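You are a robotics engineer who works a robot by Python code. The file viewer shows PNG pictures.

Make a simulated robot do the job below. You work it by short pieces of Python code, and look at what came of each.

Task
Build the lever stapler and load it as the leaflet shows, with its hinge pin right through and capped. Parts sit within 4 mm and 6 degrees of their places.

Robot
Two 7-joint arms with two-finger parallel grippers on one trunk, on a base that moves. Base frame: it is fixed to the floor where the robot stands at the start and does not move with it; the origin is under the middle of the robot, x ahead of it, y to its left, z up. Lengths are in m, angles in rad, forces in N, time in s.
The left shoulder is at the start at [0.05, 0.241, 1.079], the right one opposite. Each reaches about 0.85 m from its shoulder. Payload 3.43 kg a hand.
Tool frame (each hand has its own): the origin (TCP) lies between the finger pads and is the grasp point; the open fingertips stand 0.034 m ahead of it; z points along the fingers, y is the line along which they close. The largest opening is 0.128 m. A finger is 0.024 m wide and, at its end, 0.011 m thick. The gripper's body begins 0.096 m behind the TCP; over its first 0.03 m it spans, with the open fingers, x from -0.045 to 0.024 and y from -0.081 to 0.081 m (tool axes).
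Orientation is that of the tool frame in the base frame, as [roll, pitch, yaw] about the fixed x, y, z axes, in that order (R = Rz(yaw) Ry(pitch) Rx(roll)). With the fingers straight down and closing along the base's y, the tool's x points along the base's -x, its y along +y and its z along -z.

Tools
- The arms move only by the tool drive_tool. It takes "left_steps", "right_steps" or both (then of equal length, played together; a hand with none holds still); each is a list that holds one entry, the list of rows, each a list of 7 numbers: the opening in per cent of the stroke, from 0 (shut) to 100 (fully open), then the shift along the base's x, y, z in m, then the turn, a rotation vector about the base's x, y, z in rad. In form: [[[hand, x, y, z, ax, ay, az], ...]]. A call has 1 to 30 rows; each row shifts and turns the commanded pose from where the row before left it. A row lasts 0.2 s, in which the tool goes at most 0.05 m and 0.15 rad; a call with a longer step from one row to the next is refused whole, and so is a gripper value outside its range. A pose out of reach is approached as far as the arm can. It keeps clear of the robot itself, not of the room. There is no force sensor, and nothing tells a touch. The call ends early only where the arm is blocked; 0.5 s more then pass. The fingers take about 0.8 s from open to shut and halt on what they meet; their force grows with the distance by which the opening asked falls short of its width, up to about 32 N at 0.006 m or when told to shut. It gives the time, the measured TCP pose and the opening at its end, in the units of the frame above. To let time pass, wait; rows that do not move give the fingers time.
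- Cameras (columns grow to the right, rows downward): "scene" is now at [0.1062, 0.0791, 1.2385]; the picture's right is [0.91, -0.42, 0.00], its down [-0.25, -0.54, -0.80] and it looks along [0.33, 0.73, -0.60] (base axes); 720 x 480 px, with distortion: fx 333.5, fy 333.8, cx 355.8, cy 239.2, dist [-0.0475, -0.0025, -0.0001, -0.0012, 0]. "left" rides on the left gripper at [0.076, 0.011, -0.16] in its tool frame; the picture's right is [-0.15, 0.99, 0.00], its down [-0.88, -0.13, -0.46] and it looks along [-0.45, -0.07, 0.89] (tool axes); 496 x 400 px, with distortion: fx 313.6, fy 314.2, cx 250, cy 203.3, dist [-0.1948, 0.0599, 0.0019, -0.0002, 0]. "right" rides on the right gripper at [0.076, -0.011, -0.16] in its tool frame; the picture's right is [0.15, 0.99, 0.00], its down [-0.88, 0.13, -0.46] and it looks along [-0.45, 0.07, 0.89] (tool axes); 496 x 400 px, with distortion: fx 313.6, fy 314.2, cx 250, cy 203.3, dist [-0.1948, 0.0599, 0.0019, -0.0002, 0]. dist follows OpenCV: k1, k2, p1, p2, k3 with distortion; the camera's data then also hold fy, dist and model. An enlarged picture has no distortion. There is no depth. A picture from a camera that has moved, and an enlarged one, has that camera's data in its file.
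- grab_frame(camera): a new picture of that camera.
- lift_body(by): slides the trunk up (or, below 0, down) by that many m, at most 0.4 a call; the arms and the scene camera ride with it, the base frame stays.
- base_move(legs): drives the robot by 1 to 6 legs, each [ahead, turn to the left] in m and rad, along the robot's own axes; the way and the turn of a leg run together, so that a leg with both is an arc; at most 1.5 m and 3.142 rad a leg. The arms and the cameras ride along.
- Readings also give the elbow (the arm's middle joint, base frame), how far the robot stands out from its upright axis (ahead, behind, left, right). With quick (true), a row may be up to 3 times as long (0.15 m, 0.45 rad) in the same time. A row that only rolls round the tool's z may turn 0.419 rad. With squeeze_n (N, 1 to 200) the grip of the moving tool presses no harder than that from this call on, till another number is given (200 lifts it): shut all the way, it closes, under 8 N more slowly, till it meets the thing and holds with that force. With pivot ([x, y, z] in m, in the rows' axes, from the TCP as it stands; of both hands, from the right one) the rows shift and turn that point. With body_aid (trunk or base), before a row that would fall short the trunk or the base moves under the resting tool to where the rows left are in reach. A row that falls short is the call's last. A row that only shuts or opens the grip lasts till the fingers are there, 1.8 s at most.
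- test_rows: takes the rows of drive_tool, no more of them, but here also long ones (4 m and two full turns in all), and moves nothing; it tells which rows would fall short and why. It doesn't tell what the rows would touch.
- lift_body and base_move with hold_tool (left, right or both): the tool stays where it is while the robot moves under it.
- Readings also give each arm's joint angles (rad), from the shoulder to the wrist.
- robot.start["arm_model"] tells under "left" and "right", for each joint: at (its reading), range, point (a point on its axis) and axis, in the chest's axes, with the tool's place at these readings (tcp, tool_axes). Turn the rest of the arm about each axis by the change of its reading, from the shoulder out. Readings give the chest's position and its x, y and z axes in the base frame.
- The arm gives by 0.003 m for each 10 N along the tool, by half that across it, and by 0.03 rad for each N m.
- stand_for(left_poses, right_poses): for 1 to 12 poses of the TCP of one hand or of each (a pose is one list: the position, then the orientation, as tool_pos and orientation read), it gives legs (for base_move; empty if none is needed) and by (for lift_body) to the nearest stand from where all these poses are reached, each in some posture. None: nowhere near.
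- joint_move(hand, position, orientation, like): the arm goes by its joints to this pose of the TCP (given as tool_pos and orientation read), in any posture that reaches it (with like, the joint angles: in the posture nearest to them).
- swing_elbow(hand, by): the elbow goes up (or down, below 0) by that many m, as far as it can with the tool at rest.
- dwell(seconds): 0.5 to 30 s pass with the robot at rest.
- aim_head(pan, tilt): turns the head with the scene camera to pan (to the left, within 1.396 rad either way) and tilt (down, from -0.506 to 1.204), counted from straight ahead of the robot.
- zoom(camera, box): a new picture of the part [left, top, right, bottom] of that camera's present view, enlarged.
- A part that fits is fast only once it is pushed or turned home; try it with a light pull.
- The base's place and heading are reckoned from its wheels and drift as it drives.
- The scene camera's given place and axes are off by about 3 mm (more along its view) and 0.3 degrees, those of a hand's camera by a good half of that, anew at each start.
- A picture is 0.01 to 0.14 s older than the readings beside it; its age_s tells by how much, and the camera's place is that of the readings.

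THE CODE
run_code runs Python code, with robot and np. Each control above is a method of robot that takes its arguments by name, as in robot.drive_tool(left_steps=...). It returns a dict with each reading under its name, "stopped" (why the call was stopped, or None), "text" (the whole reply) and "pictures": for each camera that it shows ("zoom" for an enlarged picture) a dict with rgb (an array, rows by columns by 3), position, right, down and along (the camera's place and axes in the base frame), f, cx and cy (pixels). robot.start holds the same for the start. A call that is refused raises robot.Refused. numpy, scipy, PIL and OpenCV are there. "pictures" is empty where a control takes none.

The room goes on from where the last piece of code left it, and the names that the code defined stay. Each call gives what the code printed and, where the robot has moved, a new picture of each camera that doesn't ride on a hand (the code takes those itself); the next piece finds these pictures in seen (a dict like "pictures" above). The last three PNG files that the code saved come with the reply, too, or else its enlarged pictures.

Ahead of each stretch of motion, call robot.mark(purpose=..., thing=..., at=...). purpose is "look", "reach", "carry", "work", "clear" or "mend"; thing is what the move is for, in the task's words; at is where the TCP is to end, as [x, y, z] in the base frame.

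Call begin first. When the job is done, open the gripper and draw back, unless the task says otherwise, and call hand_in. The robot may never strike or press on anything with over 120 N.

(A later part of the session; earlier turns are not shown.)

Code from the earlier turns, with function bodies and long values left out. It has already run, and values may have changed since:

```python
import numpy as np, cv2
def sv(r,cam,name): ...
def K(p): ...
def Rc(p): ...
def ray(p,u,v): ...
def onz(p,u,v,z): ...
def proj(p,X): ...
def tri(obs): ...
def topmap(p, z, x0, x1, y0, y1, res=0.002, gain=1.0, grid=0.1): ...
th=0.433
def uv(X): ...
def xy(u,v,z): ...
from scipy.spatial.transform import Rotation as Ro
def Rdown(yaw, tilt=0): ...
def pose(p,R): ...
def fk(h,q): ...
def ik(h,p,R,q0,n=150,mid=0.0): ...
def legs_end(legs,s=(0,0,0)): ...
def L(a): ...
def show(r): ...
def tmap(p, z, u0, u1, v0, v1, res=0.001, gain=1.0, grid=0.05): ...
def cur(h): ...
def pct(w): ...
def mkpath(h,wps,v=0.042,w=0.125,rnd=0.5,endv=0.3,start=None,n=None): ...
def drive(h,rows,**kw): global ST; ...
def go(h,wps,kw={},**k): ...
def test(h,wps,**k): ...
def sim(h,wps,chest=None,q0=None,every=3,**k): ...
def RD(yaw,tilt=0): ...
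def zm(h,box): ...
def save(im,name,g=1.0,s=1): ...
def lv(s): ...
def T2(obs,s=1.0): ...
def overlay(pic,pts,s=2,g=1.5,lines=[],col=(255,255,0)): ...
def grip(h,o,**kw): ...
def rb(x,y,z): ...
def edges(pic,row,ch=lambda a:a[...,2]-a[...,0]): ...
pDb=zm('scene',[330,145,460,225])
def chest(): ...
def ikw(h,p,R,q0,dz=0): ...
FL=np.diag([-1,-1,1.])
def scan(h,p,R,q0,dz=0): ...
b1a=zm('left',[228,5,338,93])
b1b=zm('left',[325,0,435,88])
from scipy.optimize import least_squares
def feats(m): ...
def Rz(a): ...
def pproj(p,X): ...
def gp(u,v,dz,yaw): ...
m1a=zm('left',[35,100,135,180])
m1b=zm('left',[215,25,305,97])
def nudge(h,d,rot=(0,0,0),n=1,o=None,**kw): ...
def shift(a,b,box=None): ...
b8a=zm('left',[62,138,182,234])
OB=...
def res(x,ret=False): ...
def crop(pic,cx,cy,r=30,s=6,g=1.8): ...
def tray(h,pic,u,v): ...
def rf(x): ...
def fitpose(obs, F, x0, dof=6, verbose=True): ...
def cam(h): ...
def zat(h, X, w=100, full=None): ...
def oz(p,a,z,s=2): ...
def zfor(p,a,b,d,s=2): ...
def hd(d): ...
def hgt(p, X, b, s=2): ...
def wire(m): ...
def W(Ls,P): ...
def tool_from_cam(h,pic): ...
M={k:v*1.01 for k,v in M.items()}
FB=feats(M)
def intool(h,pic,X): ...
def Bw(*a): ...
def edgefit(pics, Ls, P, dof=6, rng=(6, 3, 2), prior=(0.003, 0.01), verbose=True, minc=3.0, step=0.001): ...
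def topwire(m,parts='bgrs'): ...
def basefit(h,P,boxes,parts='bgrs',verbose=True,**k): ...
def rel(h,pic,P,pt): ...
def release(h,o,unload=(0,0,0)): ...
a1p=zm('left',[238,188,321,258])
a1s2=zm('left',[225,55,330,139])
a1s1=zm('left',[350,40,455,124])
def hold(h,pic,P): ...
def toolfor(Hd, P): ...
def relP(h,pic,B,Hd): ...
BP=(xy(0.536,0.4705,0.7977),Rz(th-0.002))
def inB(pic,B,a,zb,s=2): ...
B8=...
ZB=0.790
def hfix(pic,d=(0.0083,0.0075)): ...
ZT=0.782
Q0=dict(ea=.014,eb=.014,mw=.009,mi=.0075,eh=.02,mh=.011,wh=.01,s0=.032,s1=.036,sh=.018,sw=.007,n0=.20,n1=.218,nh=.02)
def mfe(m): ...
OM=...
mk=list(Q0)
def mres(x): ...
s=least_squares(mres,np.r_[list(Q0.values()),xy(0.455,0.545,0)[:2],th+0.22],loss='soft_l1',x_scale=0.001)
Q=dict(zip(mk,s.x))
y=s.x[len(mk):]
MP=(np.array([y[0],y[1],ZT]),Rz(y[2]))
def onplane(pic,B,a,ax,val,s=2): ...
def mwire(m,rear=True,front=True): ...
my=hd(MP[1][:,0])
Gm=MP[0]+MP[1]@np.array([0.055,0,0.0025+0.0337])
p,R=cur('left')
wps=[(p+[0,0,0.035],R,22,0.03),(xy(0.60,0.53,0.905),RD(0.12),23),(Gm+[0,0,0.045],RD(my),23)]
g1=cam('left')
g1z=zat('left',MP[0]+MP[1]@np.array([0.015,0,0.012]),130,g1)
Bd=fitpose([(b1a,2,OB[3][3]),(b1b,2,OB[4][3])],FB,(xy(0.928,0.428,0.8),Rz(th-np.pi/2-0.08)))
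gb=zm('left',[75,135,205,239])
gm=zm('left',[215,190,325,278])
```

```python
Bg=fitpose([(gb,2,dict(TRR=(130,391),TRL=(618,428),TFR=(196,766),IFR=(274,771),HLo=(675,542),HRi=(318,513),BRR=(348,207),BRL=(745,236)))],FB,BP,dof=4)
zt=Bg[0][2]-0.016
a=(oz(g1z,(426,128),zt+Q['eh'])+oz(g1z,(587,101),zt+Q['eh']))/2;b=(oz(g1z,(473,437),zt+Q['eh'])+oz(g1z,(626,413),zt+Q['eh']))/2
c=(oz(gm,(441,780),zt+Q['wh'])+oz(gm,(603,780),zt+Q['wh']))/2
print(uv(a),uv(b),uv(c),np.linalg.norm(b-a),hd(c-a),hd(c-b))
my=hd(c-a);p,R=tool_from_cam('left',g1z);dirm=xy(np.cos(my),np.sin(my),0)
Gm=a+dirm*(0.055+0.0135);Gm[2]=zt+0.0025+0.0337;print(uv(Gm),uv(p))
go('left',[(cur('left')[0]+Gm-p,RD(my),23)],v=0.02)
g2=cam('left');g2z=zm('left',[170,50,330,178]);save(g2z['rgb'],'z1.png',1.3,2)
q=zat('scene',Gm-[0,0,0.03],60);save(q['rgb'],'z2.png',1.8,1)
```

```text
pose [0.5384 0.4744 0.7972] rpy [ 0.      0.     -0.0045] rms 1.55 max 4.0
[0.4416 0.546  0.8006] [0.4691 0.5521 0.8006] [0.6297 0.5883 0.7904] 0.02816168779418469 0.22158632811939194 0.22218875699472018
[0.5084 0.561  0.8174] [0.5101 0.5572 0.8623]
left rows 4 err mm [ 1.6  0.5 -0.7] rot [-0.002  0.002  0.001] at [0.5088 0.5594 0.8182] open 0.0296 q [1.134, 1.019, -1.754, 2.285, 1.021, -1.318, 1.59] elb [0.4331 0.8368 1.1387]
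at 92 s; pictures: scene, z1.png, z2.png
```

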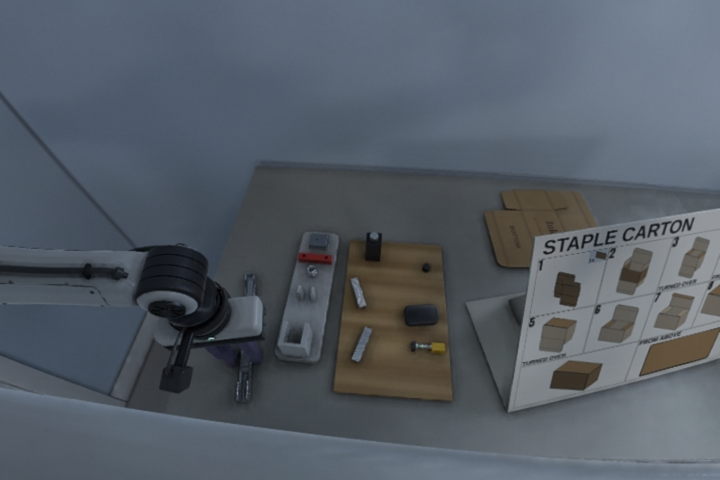

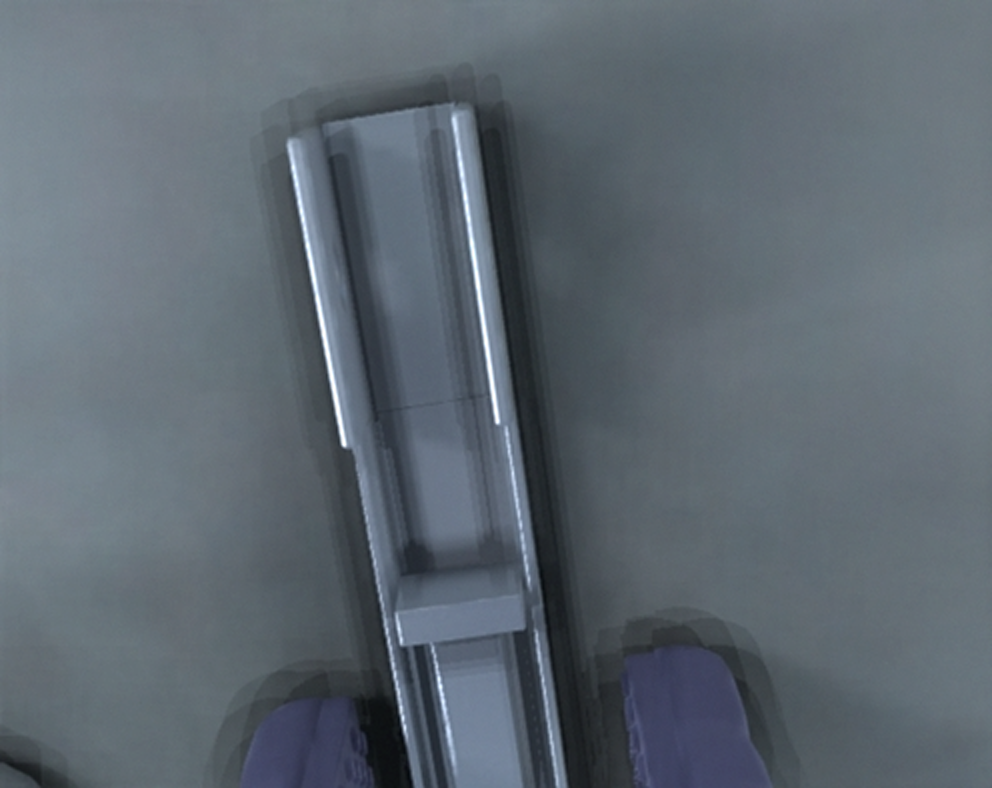

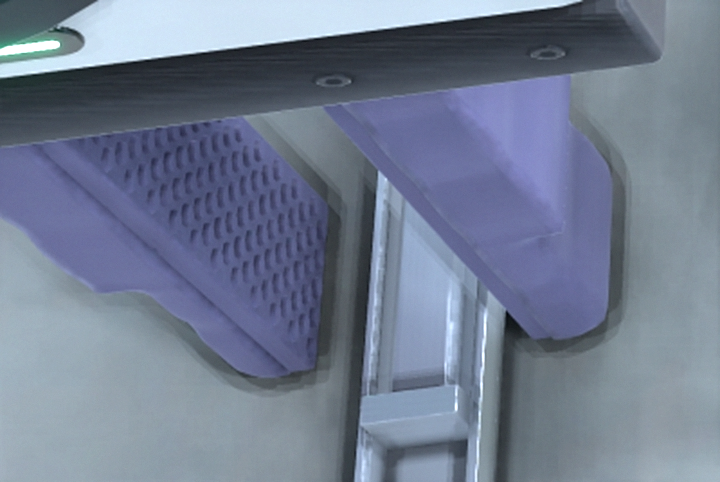

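```python
grip('left',0,squeeze_n=200)
g3=cam('left');MB=[170,50,330,178];g3z=zm('left',MB);g3m=zm('left',[205,185,315,273]);save(np.hstack([g3z['rgb'],g3m['rgb']]),'z1.png',1.3,2)
```

```text
opening 0.0164 [0.509  0.5594 0.818 ] [-3.14, -0.002, -2.486]
at 93 s; pictures: scene, z1.png
```

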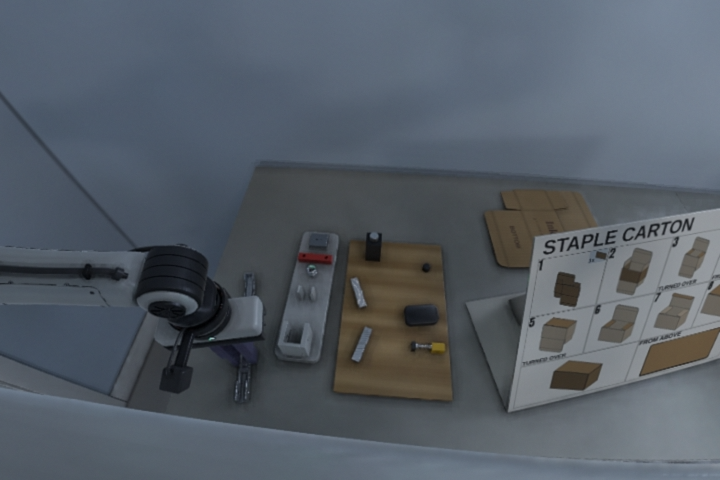

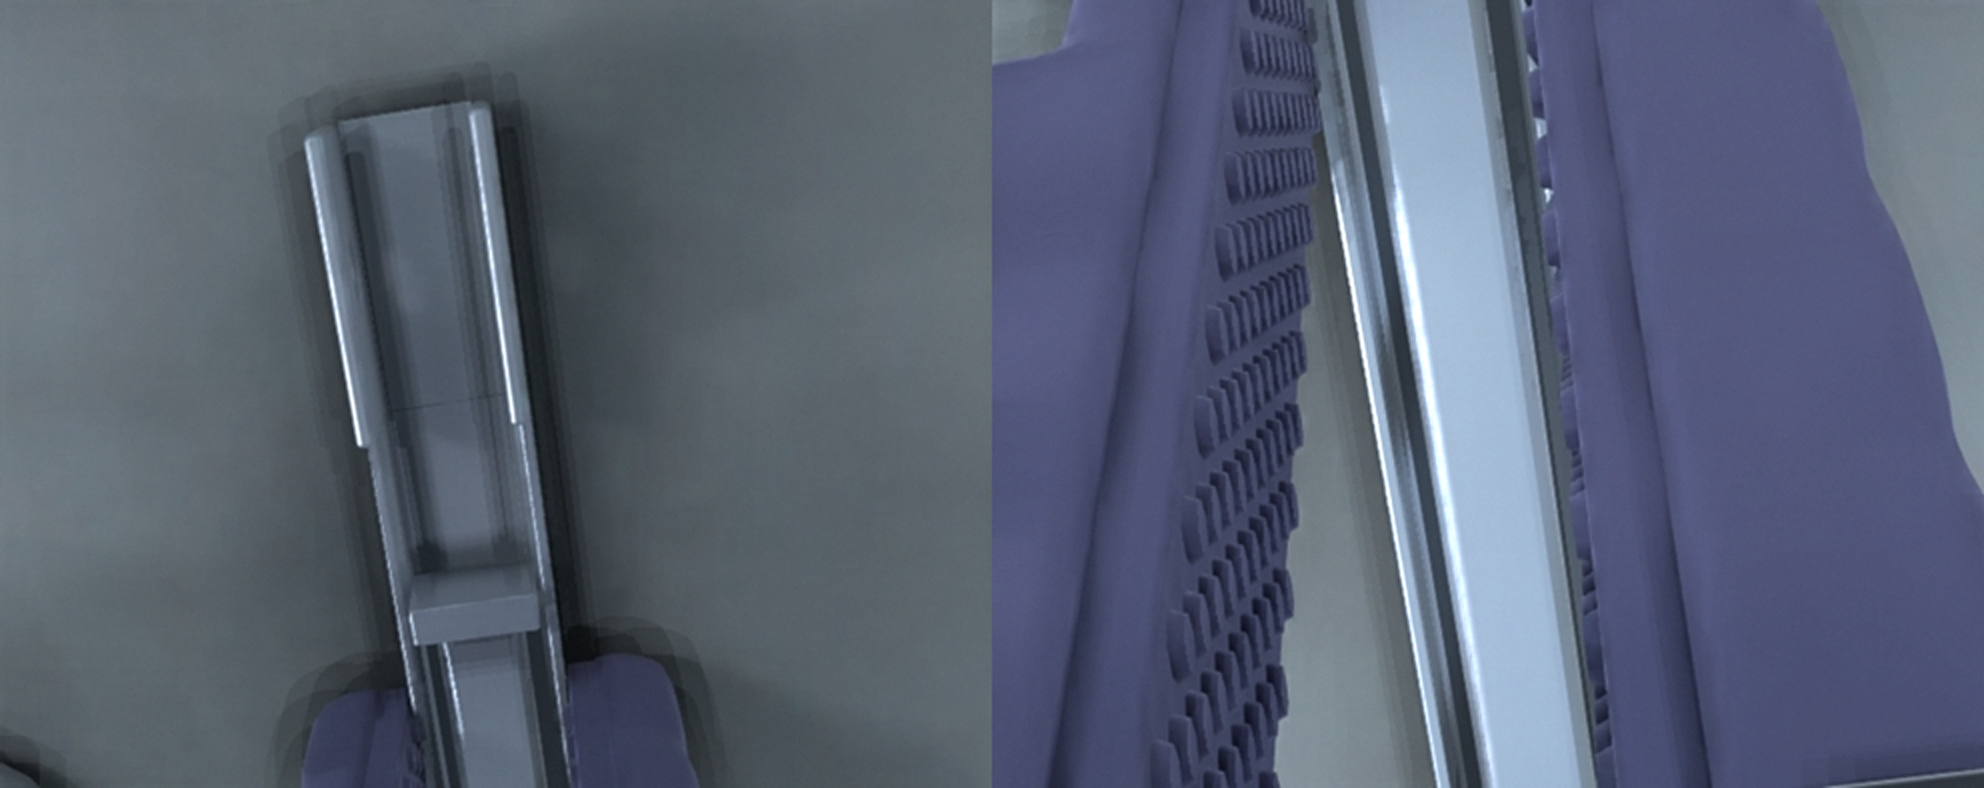

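```python
Q['ea']=0.013;Q['eb']=0.015;FM=mfe(Q)
obm=dict(ERr=(313,139),ERf=(365,447),ELr=(478,109),ELf=(518,423),S0R=(410,607),S1R=(414,645),S0L=(537,590),S1L=(540,628))
Pm=fitpose([(g3z,2,obm)],FM,(xy(0.455,0.549,0.7815),Rz(th+my)),dof=4)
e1=oz(g3m,(1435-992,780),Pm[0][2]+Q['wh']);print('far wall in mag frame',Pm[1].T@(e1-Pm[0]))
print([np.round(inB(g3z,Pm,obm[k],FM[k][2])*1000,1) for k in obm])
Hm=hold('left',g3z,(Pm[0],Rz(th+my)));print(np.round(Hm[0],4),Ro.from_matrix(FL@np.diag([1,-1,-1.])@Hm[1]).as_rotvec())
BP=(xy(0.537,0.4725,0.7978),Rz(th-0.004))
T,Rt=toolfor(Hm,(Bw(0,0,0.0238),BP[1]));print(uv(T))
robot.mark(purpose='carry',thing='magazine',at=L(T))
p,R=cur('left')
go('left',[(p+xy(0.005,0,0.04),R,None,0.02),(xy(0.54,0.55,0.905),RD(0.15)),(T+xy(0.0,0.012,0.052),Rt),(T+[0,0,0.034],Rt,None,0.02)])
g4=cam('left');g4z=zm('left',MB);save(overlay(g4,[],2,1.3,W(topwire(M),BP)),'z1.png');save(g4z['rgb'],'z2.png',1.3,2)
```

```text
pose [0.4542 0.5486 0.7824] rpy [0.     0.     0.2215] rms 1.82 max 3.6
far wall in mag frame [ 0.13358076 -0.00894591  0.00920401]
[array([-12.8,  -7.5,  19.4]), array([14.9, -7.7, 19.4]), array([-13. ,   7.6,  19.4]), array([14.8,  7.3, 19.4]), array([32.7, -6.5, 14.7]), array([36.8, -6.8, 14.7]), array([32.8,  6.8, 14.7]), array([36.9,  6.6, 14.7])]
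[0.0566 0.0006 0.0357] [ 0.00102221  0.00224315 -0.00205213]
[0.5935 0.4719 0.8574]
left rows 8 err mm [-1.3  1.5  1.4] rot [ 0.003 -0.001  0.004] at [0.5922 0.4733 0.8928] open 0.0164 q [1.321, 0.674, -1.607, 2.042, 1.306, -1.491, 1.393] elb [0.5181 0.7607 1.1555]
at 95 s; pictures: scene, z1.png, z2.png
```

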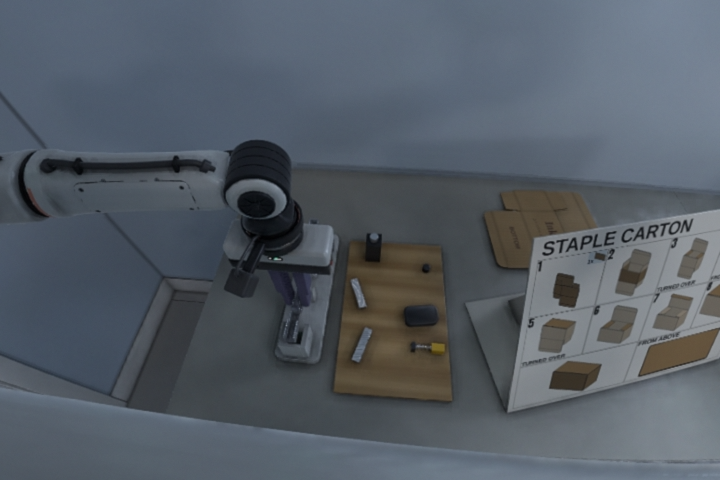

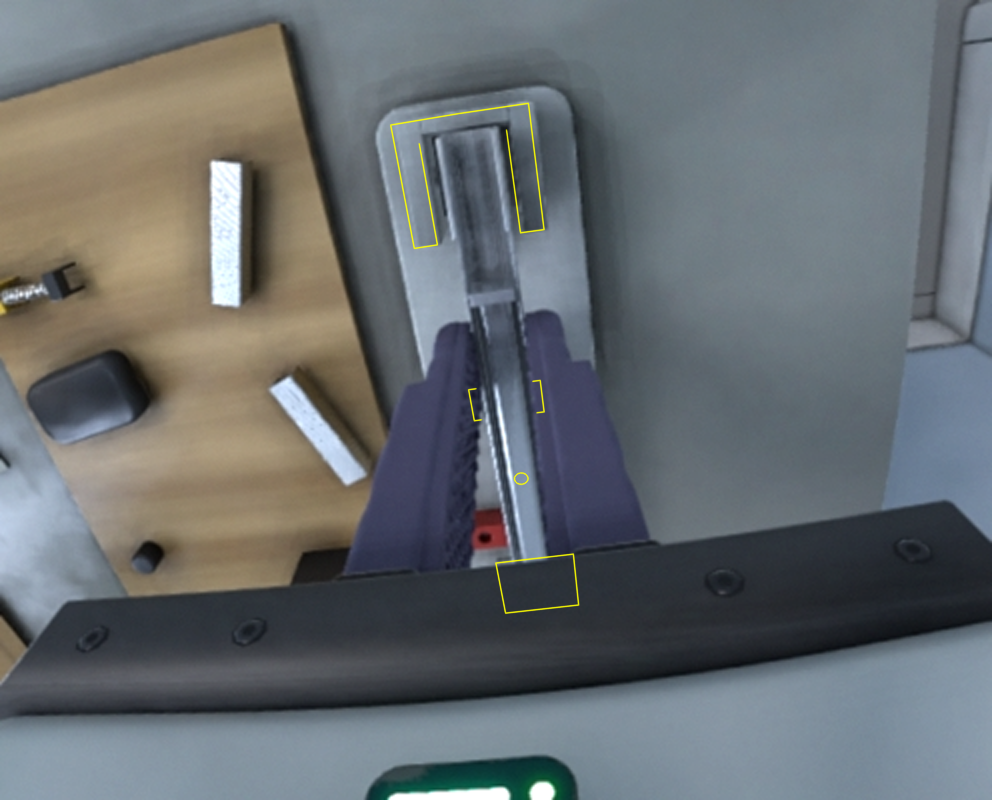

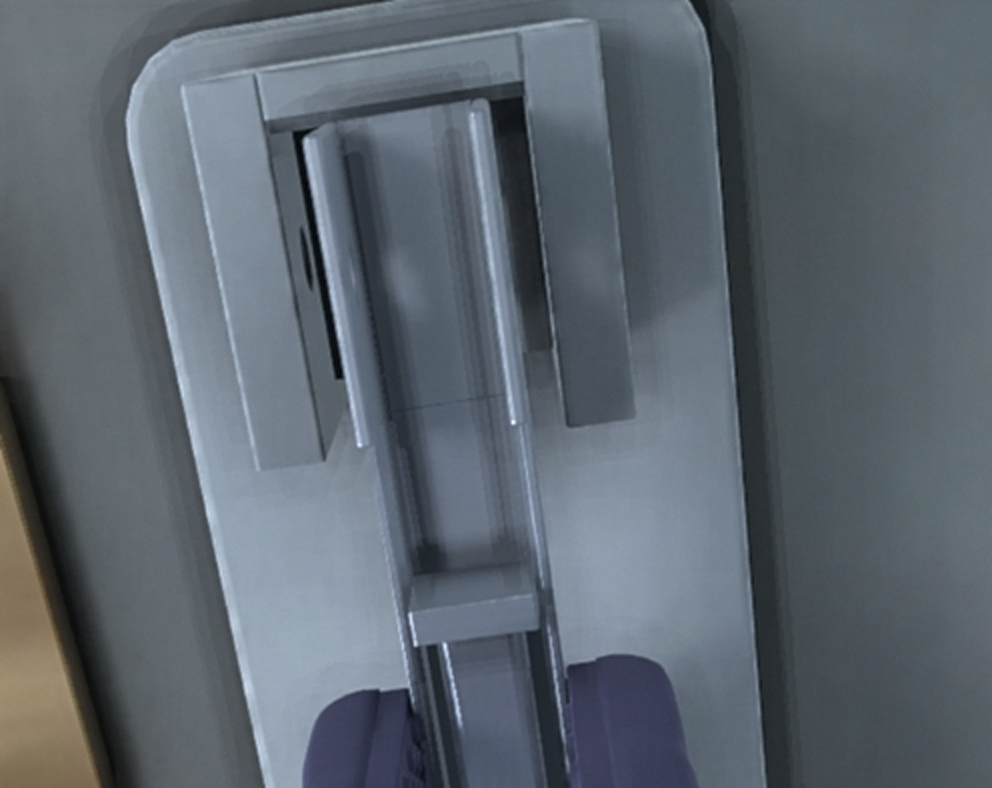

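```python
def blockwire(x1=0.06): return topwire(M,'b')+[[(-0.01,sg*0.0378,-0.001),(x1,sg*0.0378,-0.001)] for sg in (1,-1)]
B7=fitpose([(g4z,2,dict(TRR=(181,86),TRL=(596,18),TFR=(257,470),IFR=(325,461),TFL=(636,418),IFL=(567,428)))],FB,BP,dof=4)
B7=edgefit([g4z],blockwire(),B7,dof=4,rng=(3,2),prior=(0.003,0.01))
t,rv=relP('left',g4z,B7,Hm);print(np.round((t-[0,0,0.0238])*1000,2),np.round(rv,4))
print('y at guides',(t+Ro.from_rotvec(rv).apply([0.087,0,0]))[1])
nudge('left',(-t[0],-t[1]+rv[2]*0.0*0.056-rv[2]*0.056,-0.021),rot=(0,0,-rv[2]),n=4)
g5z=zm('left',MB);B8_=edgefit([g5z],blockwire(),B7,dof=4,rng=(14,6,3,2),prior=(0.003,0.01))
t,rv=relP('left',g5z,B8_,Hm);print(np.round((t-[0,0,0.0238])*1000,2),np.round(rv,4))
save(overlay(g5z,[],2,1.3,W(blockwire(),B8_)),'z1.png')
q=zat('scene',Bw(0.06,0,0.03),110);save(q['rgb'],'z2.png',1.8,1.3)
```

```text
pose [0.5371 0.4742 0.7985] rpy [ 0.      0.     -0.0077] rms 0.85 max 1.9
edgefit n 306 med 0.27 shift mm [-0.5  0.1  1.4] pose [0.5365 0.4742 0.7999] rpy [ 0.      0.     -0.0049]
[-0.97  1.33 31.42] [ 0.004  -0.0005  0.0042]
y at guides 0.0016991748165293248
left moved mm [  1.   -2.9 -22.5] rot [0. 0. 0.] at [0.5931 0.4704 0.8703] open 0.0164
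edgefit n 299 med 0.24 shift mm [ 0.2 -2.6 -1.1] pose [0.5367 0.4716 0.7988] rpy [ 0.      0.     -0.0069]
[-0.17 -0.58 10.08] [ 0.0025 -0.0024  0.0065]
at 96 s; pictures: scene, z1.png, z2.png
```

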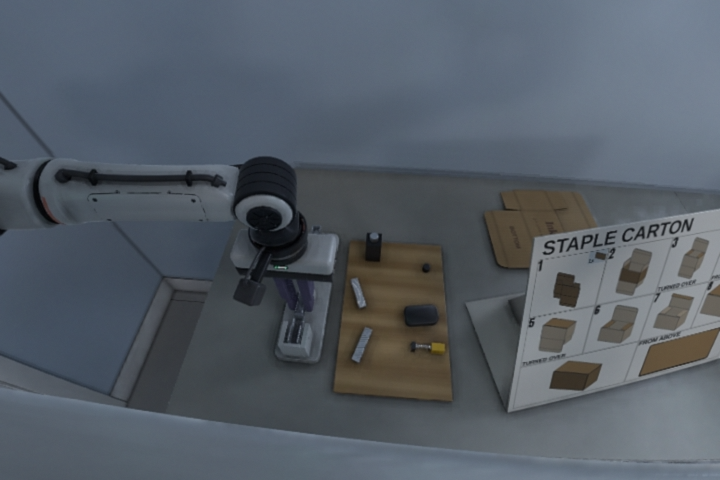

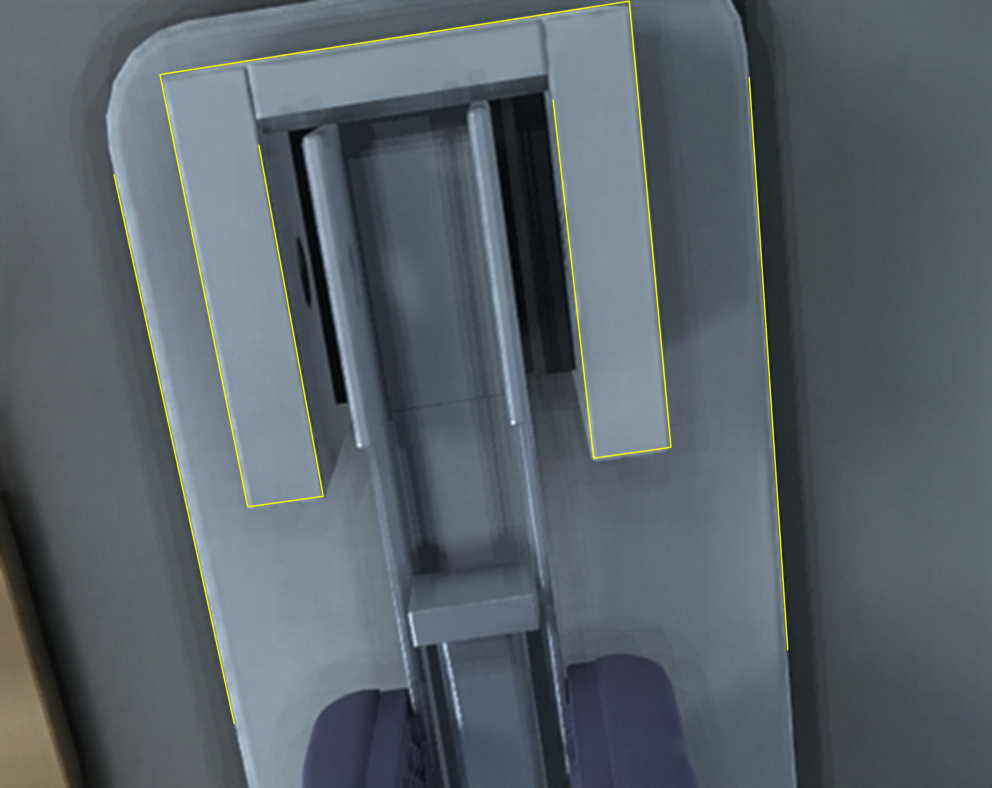

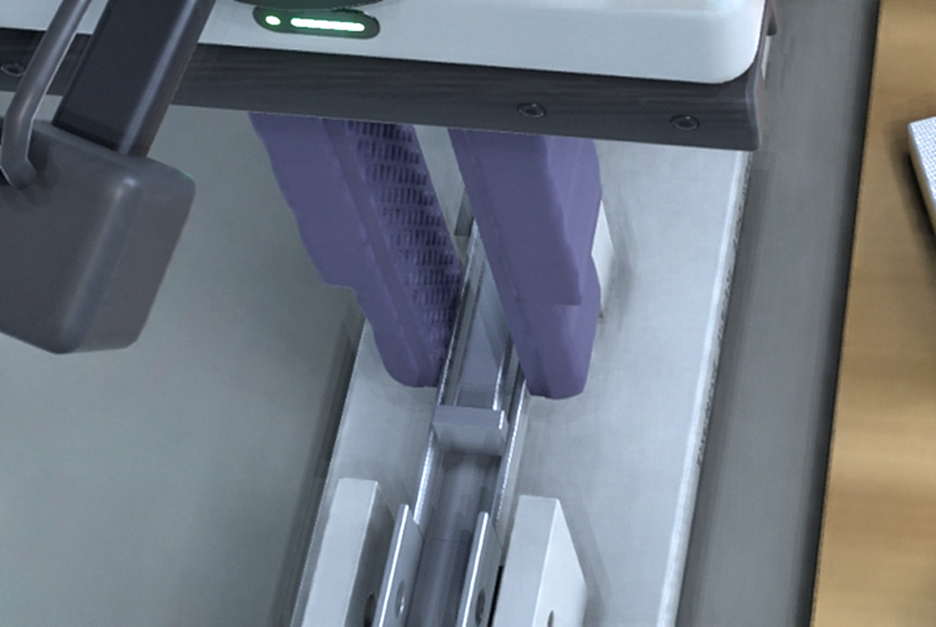

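```python
nudge('left',(0.0001,0.0003,-0.0115),rot=(0,0,-0.004),n=5)
g6z=zm('left',MB);B9=edgefit([g6z],blockwire(),B8_,dof=4,rng=(14,6,3,2),prior=(0.003,0.01))
t,rv=relP('left',g6z,B9,Hm);print(np.round((t-[0,0,0.0238])*1000,2),np.round(rv,4))
save(overlay(g6z,[],2,1.3,W(blockwire(),B9)),'z1.png')
q=zat('scene',Bw(0.0,0,0.035),55);save(q['rgb'],'z2.png',1.8,1.3)
```

```text
left moved mm [-0.2  0.6 -8.9] rot [ 0.     0.002 -0.01 ] at [0.593  0.4711 0.8614] open 0.0164
edgefit n 297 med 0.25 shift mm [0.3 1.6 0.5] pose [0.537  0.4732 0.7993] rpy [ 0.     0.    -0.005]
[-0.03 -0.07  0.83] [ 0.0024  0.0004 -0.0027]
at 97 s; pictures: scene, z1.png, z2.png
```

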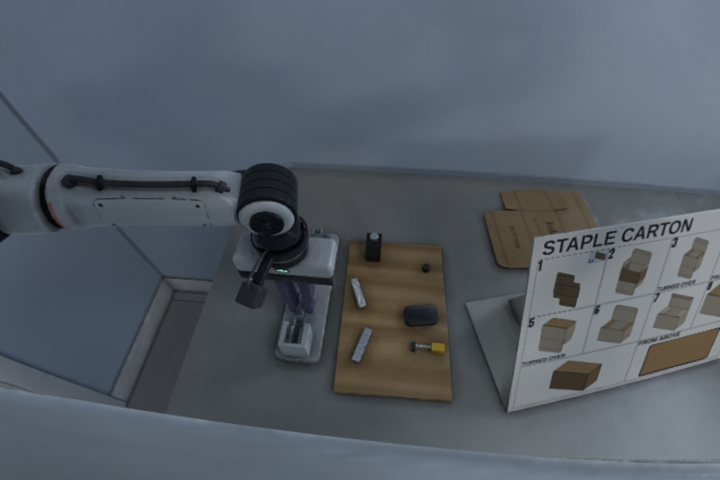

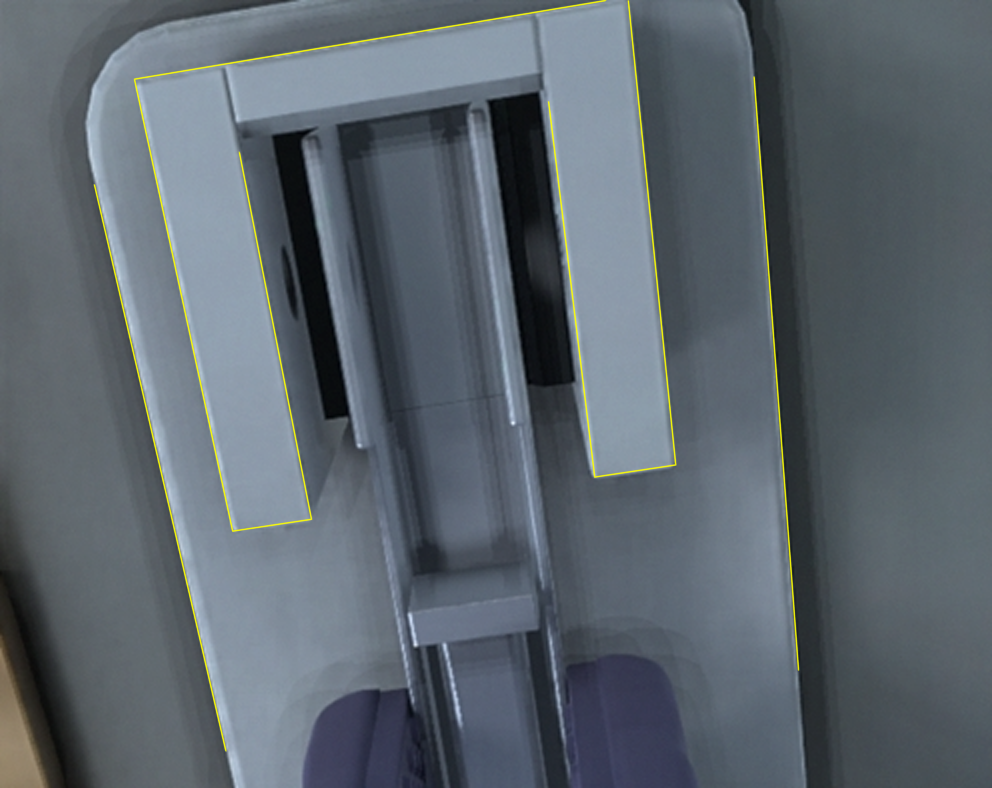

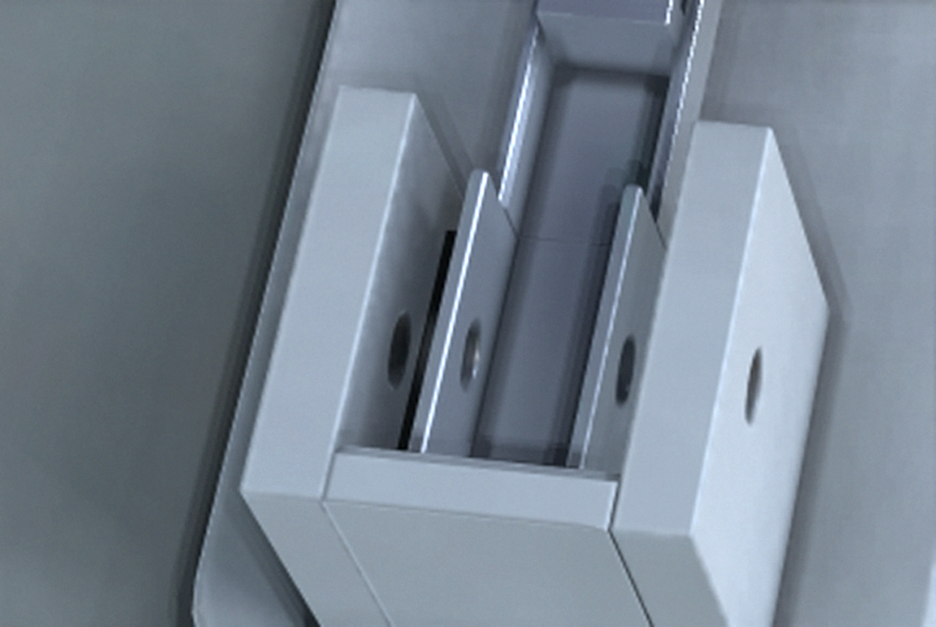

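```python
robot.mark(purpose='clear',thing='magazine',at=L(cur('left')[0]+[0,0,0.04]))
release('left',21,(0,0,0.002))
g7z=zm('left',MB);save(g7z['rgb'],'z1.png',1.3,1.5)
o=992
bt=oz(a1s1,(1092-o,455),ZB);r_=least_squares(lambda h:(pproj(a1s1,bt+[0,0,h[0]])[0]+.5)*2-.5-(1133-o,465),[0.01],x_scale=0.001);print('strip height',r_.x,r_.fun)
bt=oz(a1s1,(1117-o,573),ZB);r_=least_squares(lambda h:(pproj(a1s1,bt+[0,0,h[0]])[0]+.5)*2-.5-(1163-o,594),[0.01],x_scale=0.001);print('strip height',r_.x,r_.fun)
for z in (0.80,0.802):
  for pic,cs in [(a1s1,[(1133-o,465),(1796-o,187),(1811-o,327),(1163-o,594)]),(a1s2,[(151,222),(838,439),(783,588),(110,381)])]:
    c=[oz(pic,a,z) for a in cs];print(z,[round(np.linalg.norm(c[i]-c[(i+1)%4]),4) for i in range(4)],uv(np.mean(c,0)),round(hd(c[1]-c[0]+c[2]-c[3]),4))
# pusher
bt=oz(a1p,(399,55),ZB);r_=least_squares(lambda h:(pproj(a1p,bt+[0,0,h[0]])[0]+.5)*2-.5-(414,155),[0.01],x_scale=0.001);print('pusher height',r_.x,r_.fun);zp=ZB+r_.x[0]
print([uv(oz(a1p,a,zp)) for a in [(414,155),(584,151),(583,228),(415,234),(411,534),(572,531),(565,754),(409,757)]])
print('legs',[uv(oz(a1p,a,ZB)) for a in [(399,55),(413,55),(546,52),(561,52)]])
# rail
PM6=(Bw(0,0,0.0238),BP[1]);print('rail',[np.round(inB(g3m,Pm,a,0.0105)*1000,1) for a in [(1366-o,0),(1487-o,0),(1479-o,780),(1582-o,780)]])
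```

```text
released 0.0273 [0.5931 0.4709 0.8614]
strip height [0.01147341] [-0.33160446  1.1869518 ]
strip height [0.01307354] [ 0.90953442 -2.25287462]
0.8 [np.float64(0.0603), np.float64(0.0125), np.float64(0.0603), np.float64(0.0126)] [0.6424 0.3802 0.8   ] 0.3807
0.8 [np.float64(0.0602), np.float64(0.0128), np.float64(0.0603), np.float64(0.0128)] [0.5459 0.3651 0.8   ] -0.3035
0.802 [np.float64(0.0598), np.float64(0.0123), np.float64(0.0598), np.float64(0.0125)] [0.6414 0.3803 0.802 ] 0.3807
0.802 [np.float64(0.0597), np.float64(0.0127), np.float64(0.0598), np.float64(0.0127)] [0.5457 0.3654 0.802 ] -0.3035
pusher height [0.01735517] [-0.39751636  0.05841063]
[array([0.5434, 0.2825, 0.8074]), array([0.5559, 0.2826, 0.8074]), array([0.556 , 0.2762, 0.8074]), array([0.5436, 0.2759, 0.8074]), array([0.5437, 0.2496, 0.8074]), array([0.5562, 0.2496, 0.8074]), array([0.5564, 0.2284, 0.8074]), array([0.5438, 0.2283, 0.8074])]
legs [array([0.5434, 0.2825, 0.79  ]), array([0.5445, 0.2825, 0.79  ]), array([0.5548, 0.2825, 0.79  ]), array([0.556 , 0.2825, 0.79  ])]
rail [array([60.3, -3.8, 10.5]), array([61.6,  4.9, 10.5]), array([133. ,  -5.1,  10.5]), array([134.3,   3.5,  10.5])]
at 99 s; pictures: scene, z1.png
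```

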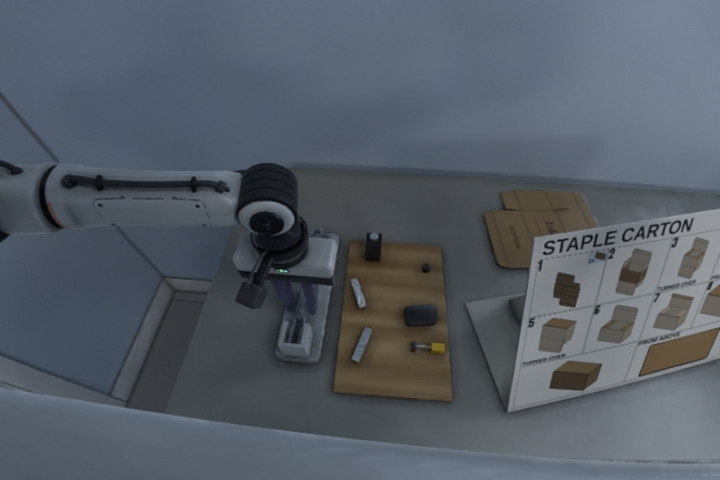

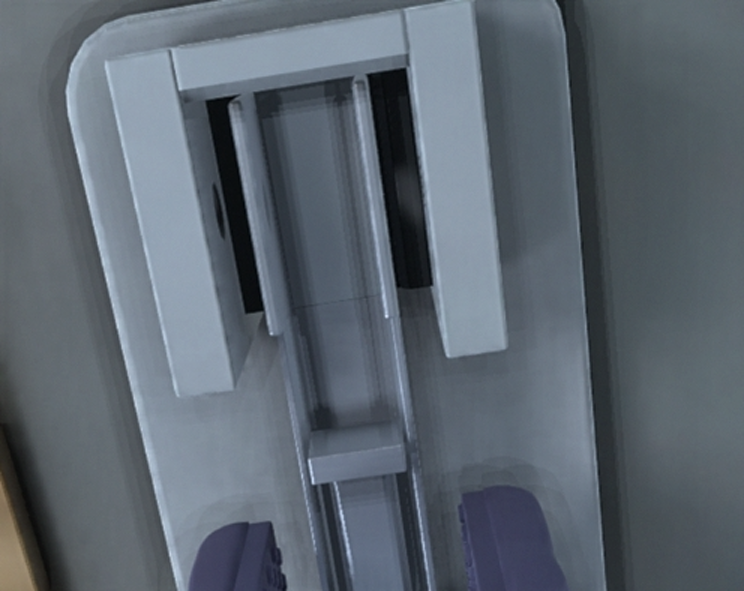

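```python
robot.mark(purpose='reach',thing='staple strip',at=L(xy(0.6414,0.3803,0.832)))
p,R=cur('left')
go('left',[(p+[0,0,0.03],R,21,0.025),(xy(0.625,0.41,0.895),RD(0.3),19),(xy(0.6414,0.3803,0.862),RD(0.38),19)])
t1=cam('left');TB=[170,100,330,228];t1z=zm('left',TB);save(t1z['rgb'],'z1.png',1.1,2);save(t1['rgb'],'z2.png',1.2,1.5)
```

```text
left rows 7 err mm [-1.7 -0.2 -0.1] rot [ 0.004 -0.004  0.003] at [0.6397 0.3801 0.8619] open 0.0238 q [1.279, 0.328, -1.606, 1.658, 1.278, -1.471, 1.74] elb [0.5572 0.6677 1.1332]
at 101 s; pictures: scene, z1.png, z2.png
```

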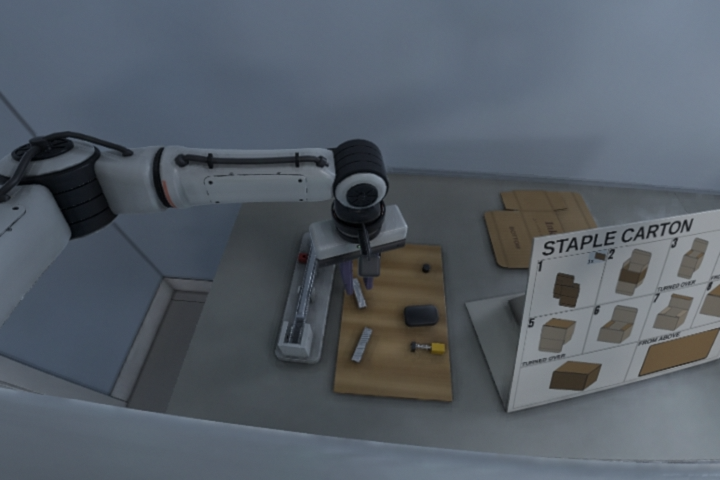

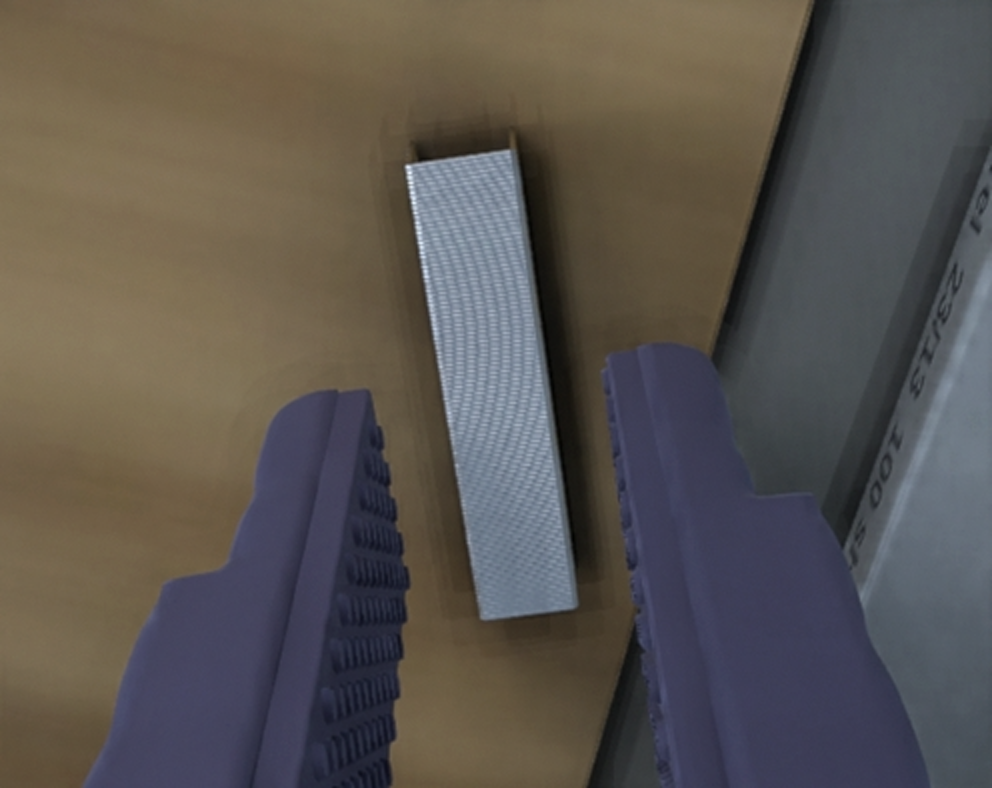

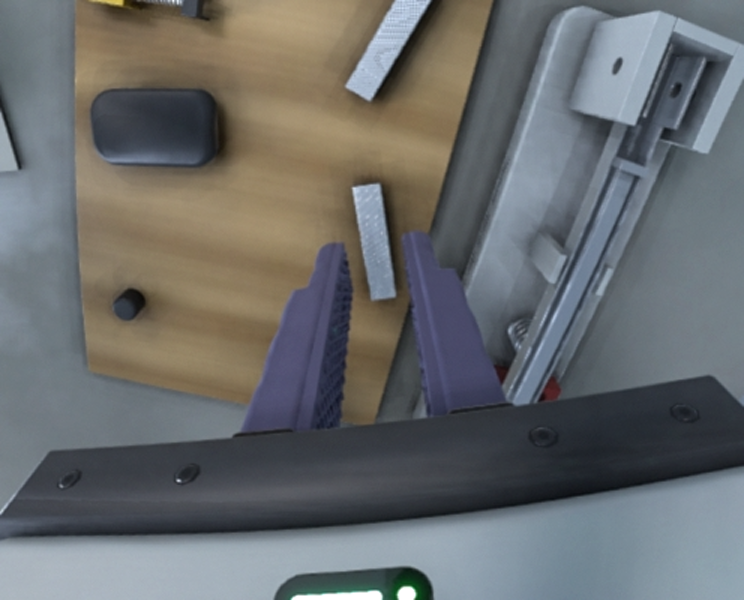

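```python
cs=[(405,166),(515,149),(578,608),(481,620)]
def rect(pic,cs,z):
    c=[oz(pic,a,z) for a in cs];return np.mean(c,0),hd(c[3]-c[0]+c[2]-c[1]),[round(float(np.linalg.norm(c[i]-c[(i+1)%4])),4) for i in range(4)]
for z in (0.80,0.802,0.804): c,h_,d=rect(t1z,cs,z);print(uv(c),h_,d)
c0=oz(t1z,cs[1],0.802);print(hgt(t1z,c0,(513,131)),hgt(t1z,oz(t1z,cs[0],0.802),(412,146)))
hz1=zm('left',[372,0,496,99]);hz2=zm('left',[370,85,470,165]);hz3=zm('left',[315,150,425,238]);padz=zm('left',[50,45,160,133])
save(np.hstack([hz1['rgb'],hz2['rgb']]),'z1.png',1.4,2);save(np.hstack([hz3['rgb'],padz['rgb']]),'z2.png',1.4,2)
```

```text
[0.6444 0.3806 0.8   ] 0.379155215802383 [0.0129, 0.0601, 0.0128, 0.0599]
[0.6437 0.3805 0.802 ] 0.3791552158023837 [0.0128, 0.0595, 0.0127, 0.0593]
[0.6429 0.3803 0.804 ] 0.37915521580238354 [0.0127, 0.059, 0.0126, 0.0588]
(0.0094, array([ 1.1, -0.1])) (0.0104, array([-3.5, -0.6]))
at 101 s; pictures: z1.png, z2.png
```

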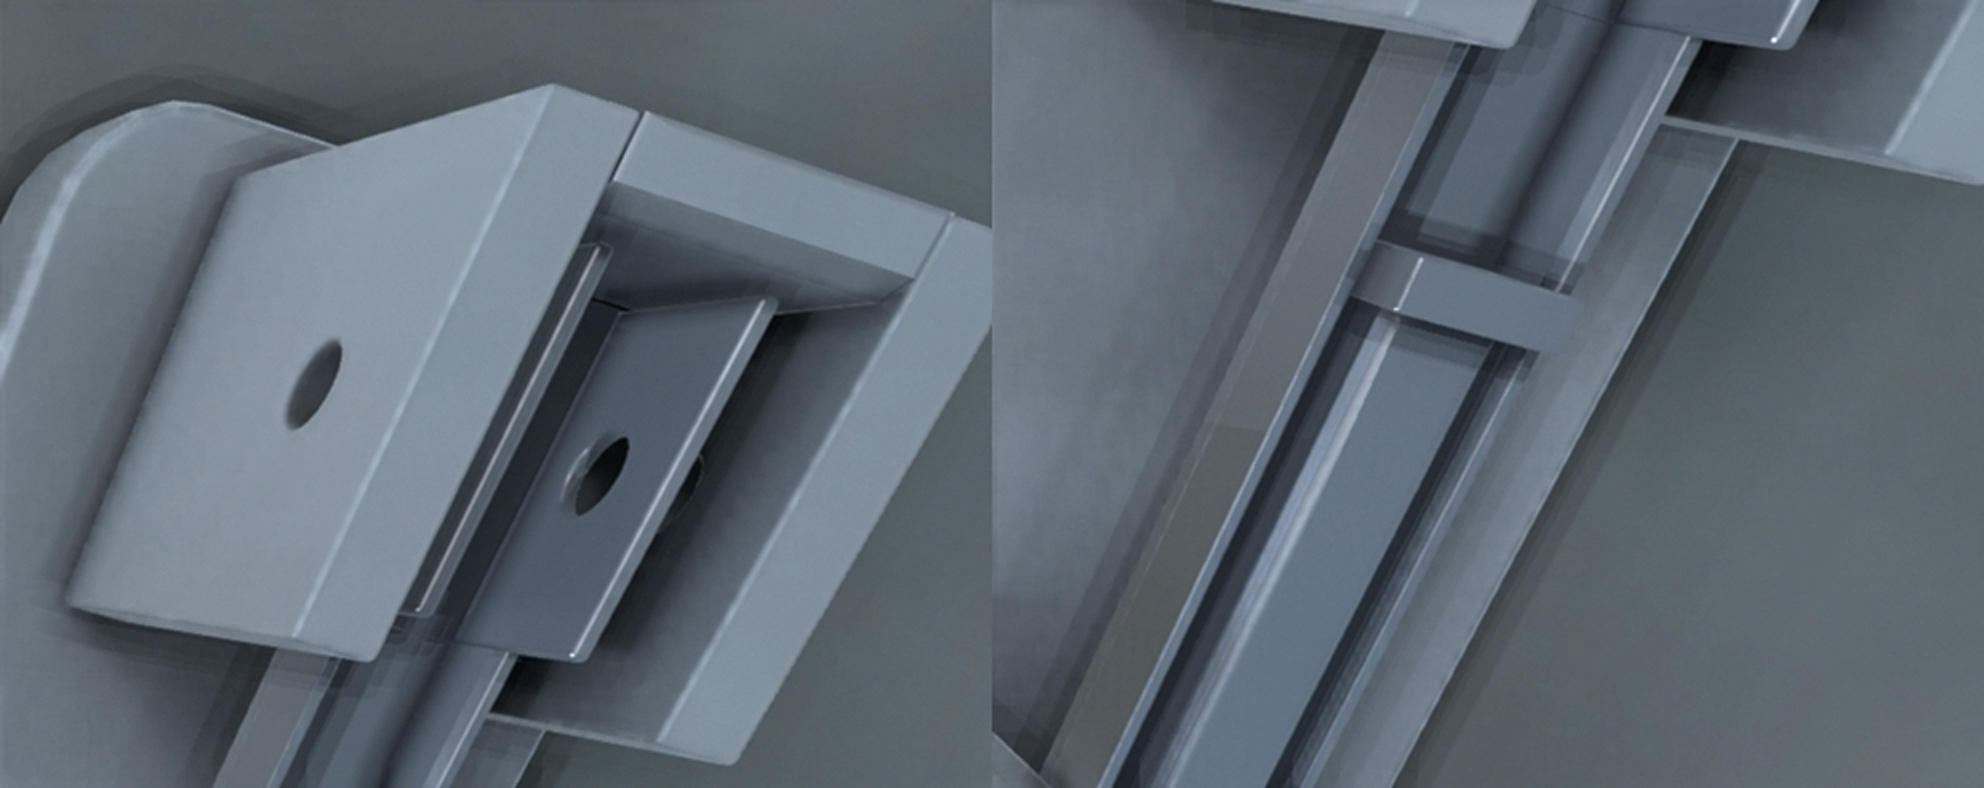

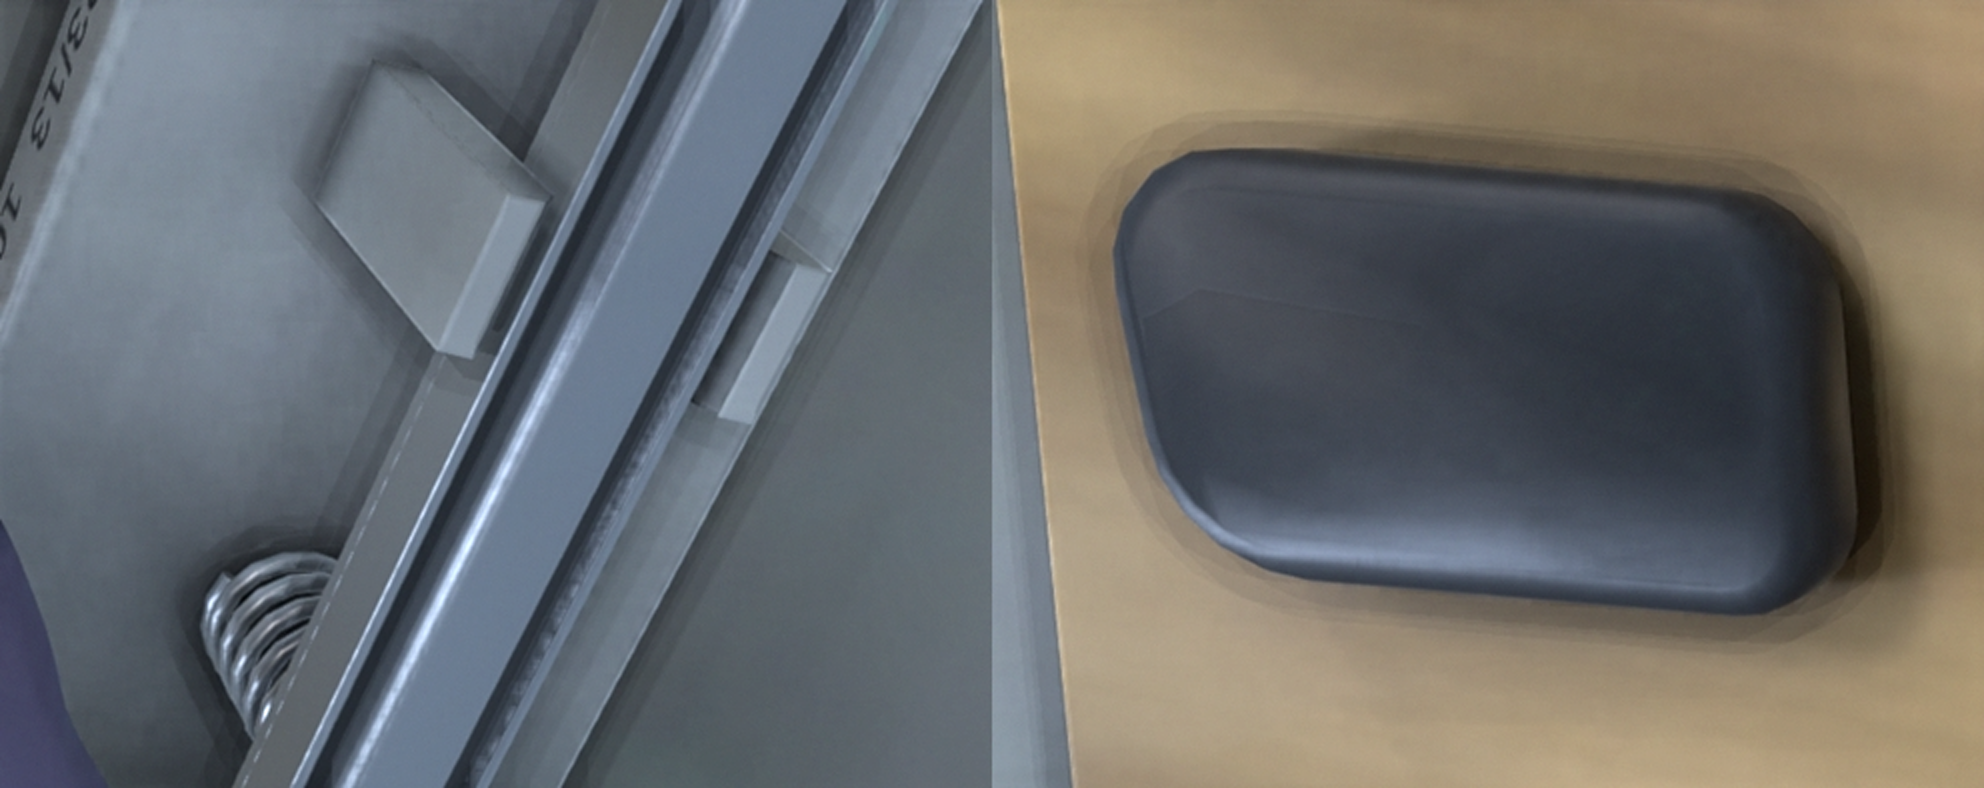

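```python
Bh=fitpose([(hz1,2,dict(TRR=(553,84),TFR=(294,640),IFR=(373,662),IFL=(660,740),TFL=(735,765),HRo=(313,384),BFR=(68,606),BRR=(236,183))),(hz3,2,dict(GR0=(510,197),GR1=(438,350),GRb0=(373,61),GRb1=(314,201),GL0=(829,272),GL1=(750,425)))],FB,BP)
print('mag hole L inner',onplane(hz1,Bh,(594,474),1,0.0068),'ear top front L',onplane(hz1,Bh,(578,660),1,0.0075))
print('stop top centre',onplane(hz2,Bh,((1398+1566)/2-992,(311+354)/2),1,0))
print('rail top centre',onplane(hz2,Bh,((1396+1493)/2-992,(322+347)/2),1,0),onplane(hz3,Bh,((343+452)/2,783),1,0),onplane(hz3,Bh,((718+838)/2,3),1,0))
print('mag bottom edge',onplane(hz3,Bh,(440,356),1,-0.0083),'wall top',onplane(hz3,Bh,(492,360),1,-0.008))
c,h_,d=rect(t1z,cs,0.8012);p,R=tool_from_cam('left',t1z);c[2]=0.8012-0.0048+0.0337
go('left',[(cur('left')[0]+c-p,RD(h_),18)],v=0.015)
grip('left',0,squeeze_n=20)
t2z=zm('left',TB);save(t2z['rgb'],'z1.png',1.1,2)
q=zat('scene',xy(0.643,0.38,0.8),60);save(q['rgb'],'z2.png',1.6,1)
```

```text
pose [0.5379 0.4734 0.7965] rpy [-0.0026 -0.0045 -0.0097] rms 2.14 max 4.6
mag hole L inner [-0.09  6.8  33.17] ear top front L [14.9   7.5  43.05]
stop top centre [37.    0.   38.78]
rail top centre [37.97  0.   34.47] [134.2    0.    33.64] [61.13  0.   32.42]
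mag bottom edge [97.98 -8.3  23.58] wall top [94.67 -8.   31.26]
left rows 3 err mm [ 1.  -0.9 -0.5] rot [-0.002  0.003 -0.001] at [0.6423 0.3793 0.8322] open 0.0235 q [1.23, 0.316, -1.627, 1.6, 1.243, -1.424, 1.702] elb [0.5537 0.6599 1.1195]
opening 0.0124 [0.6425 0.3796 0.8321] [3.14, -0.003, -2.33]
at 103 s; pictures: scene, z1.png, z2.png
```

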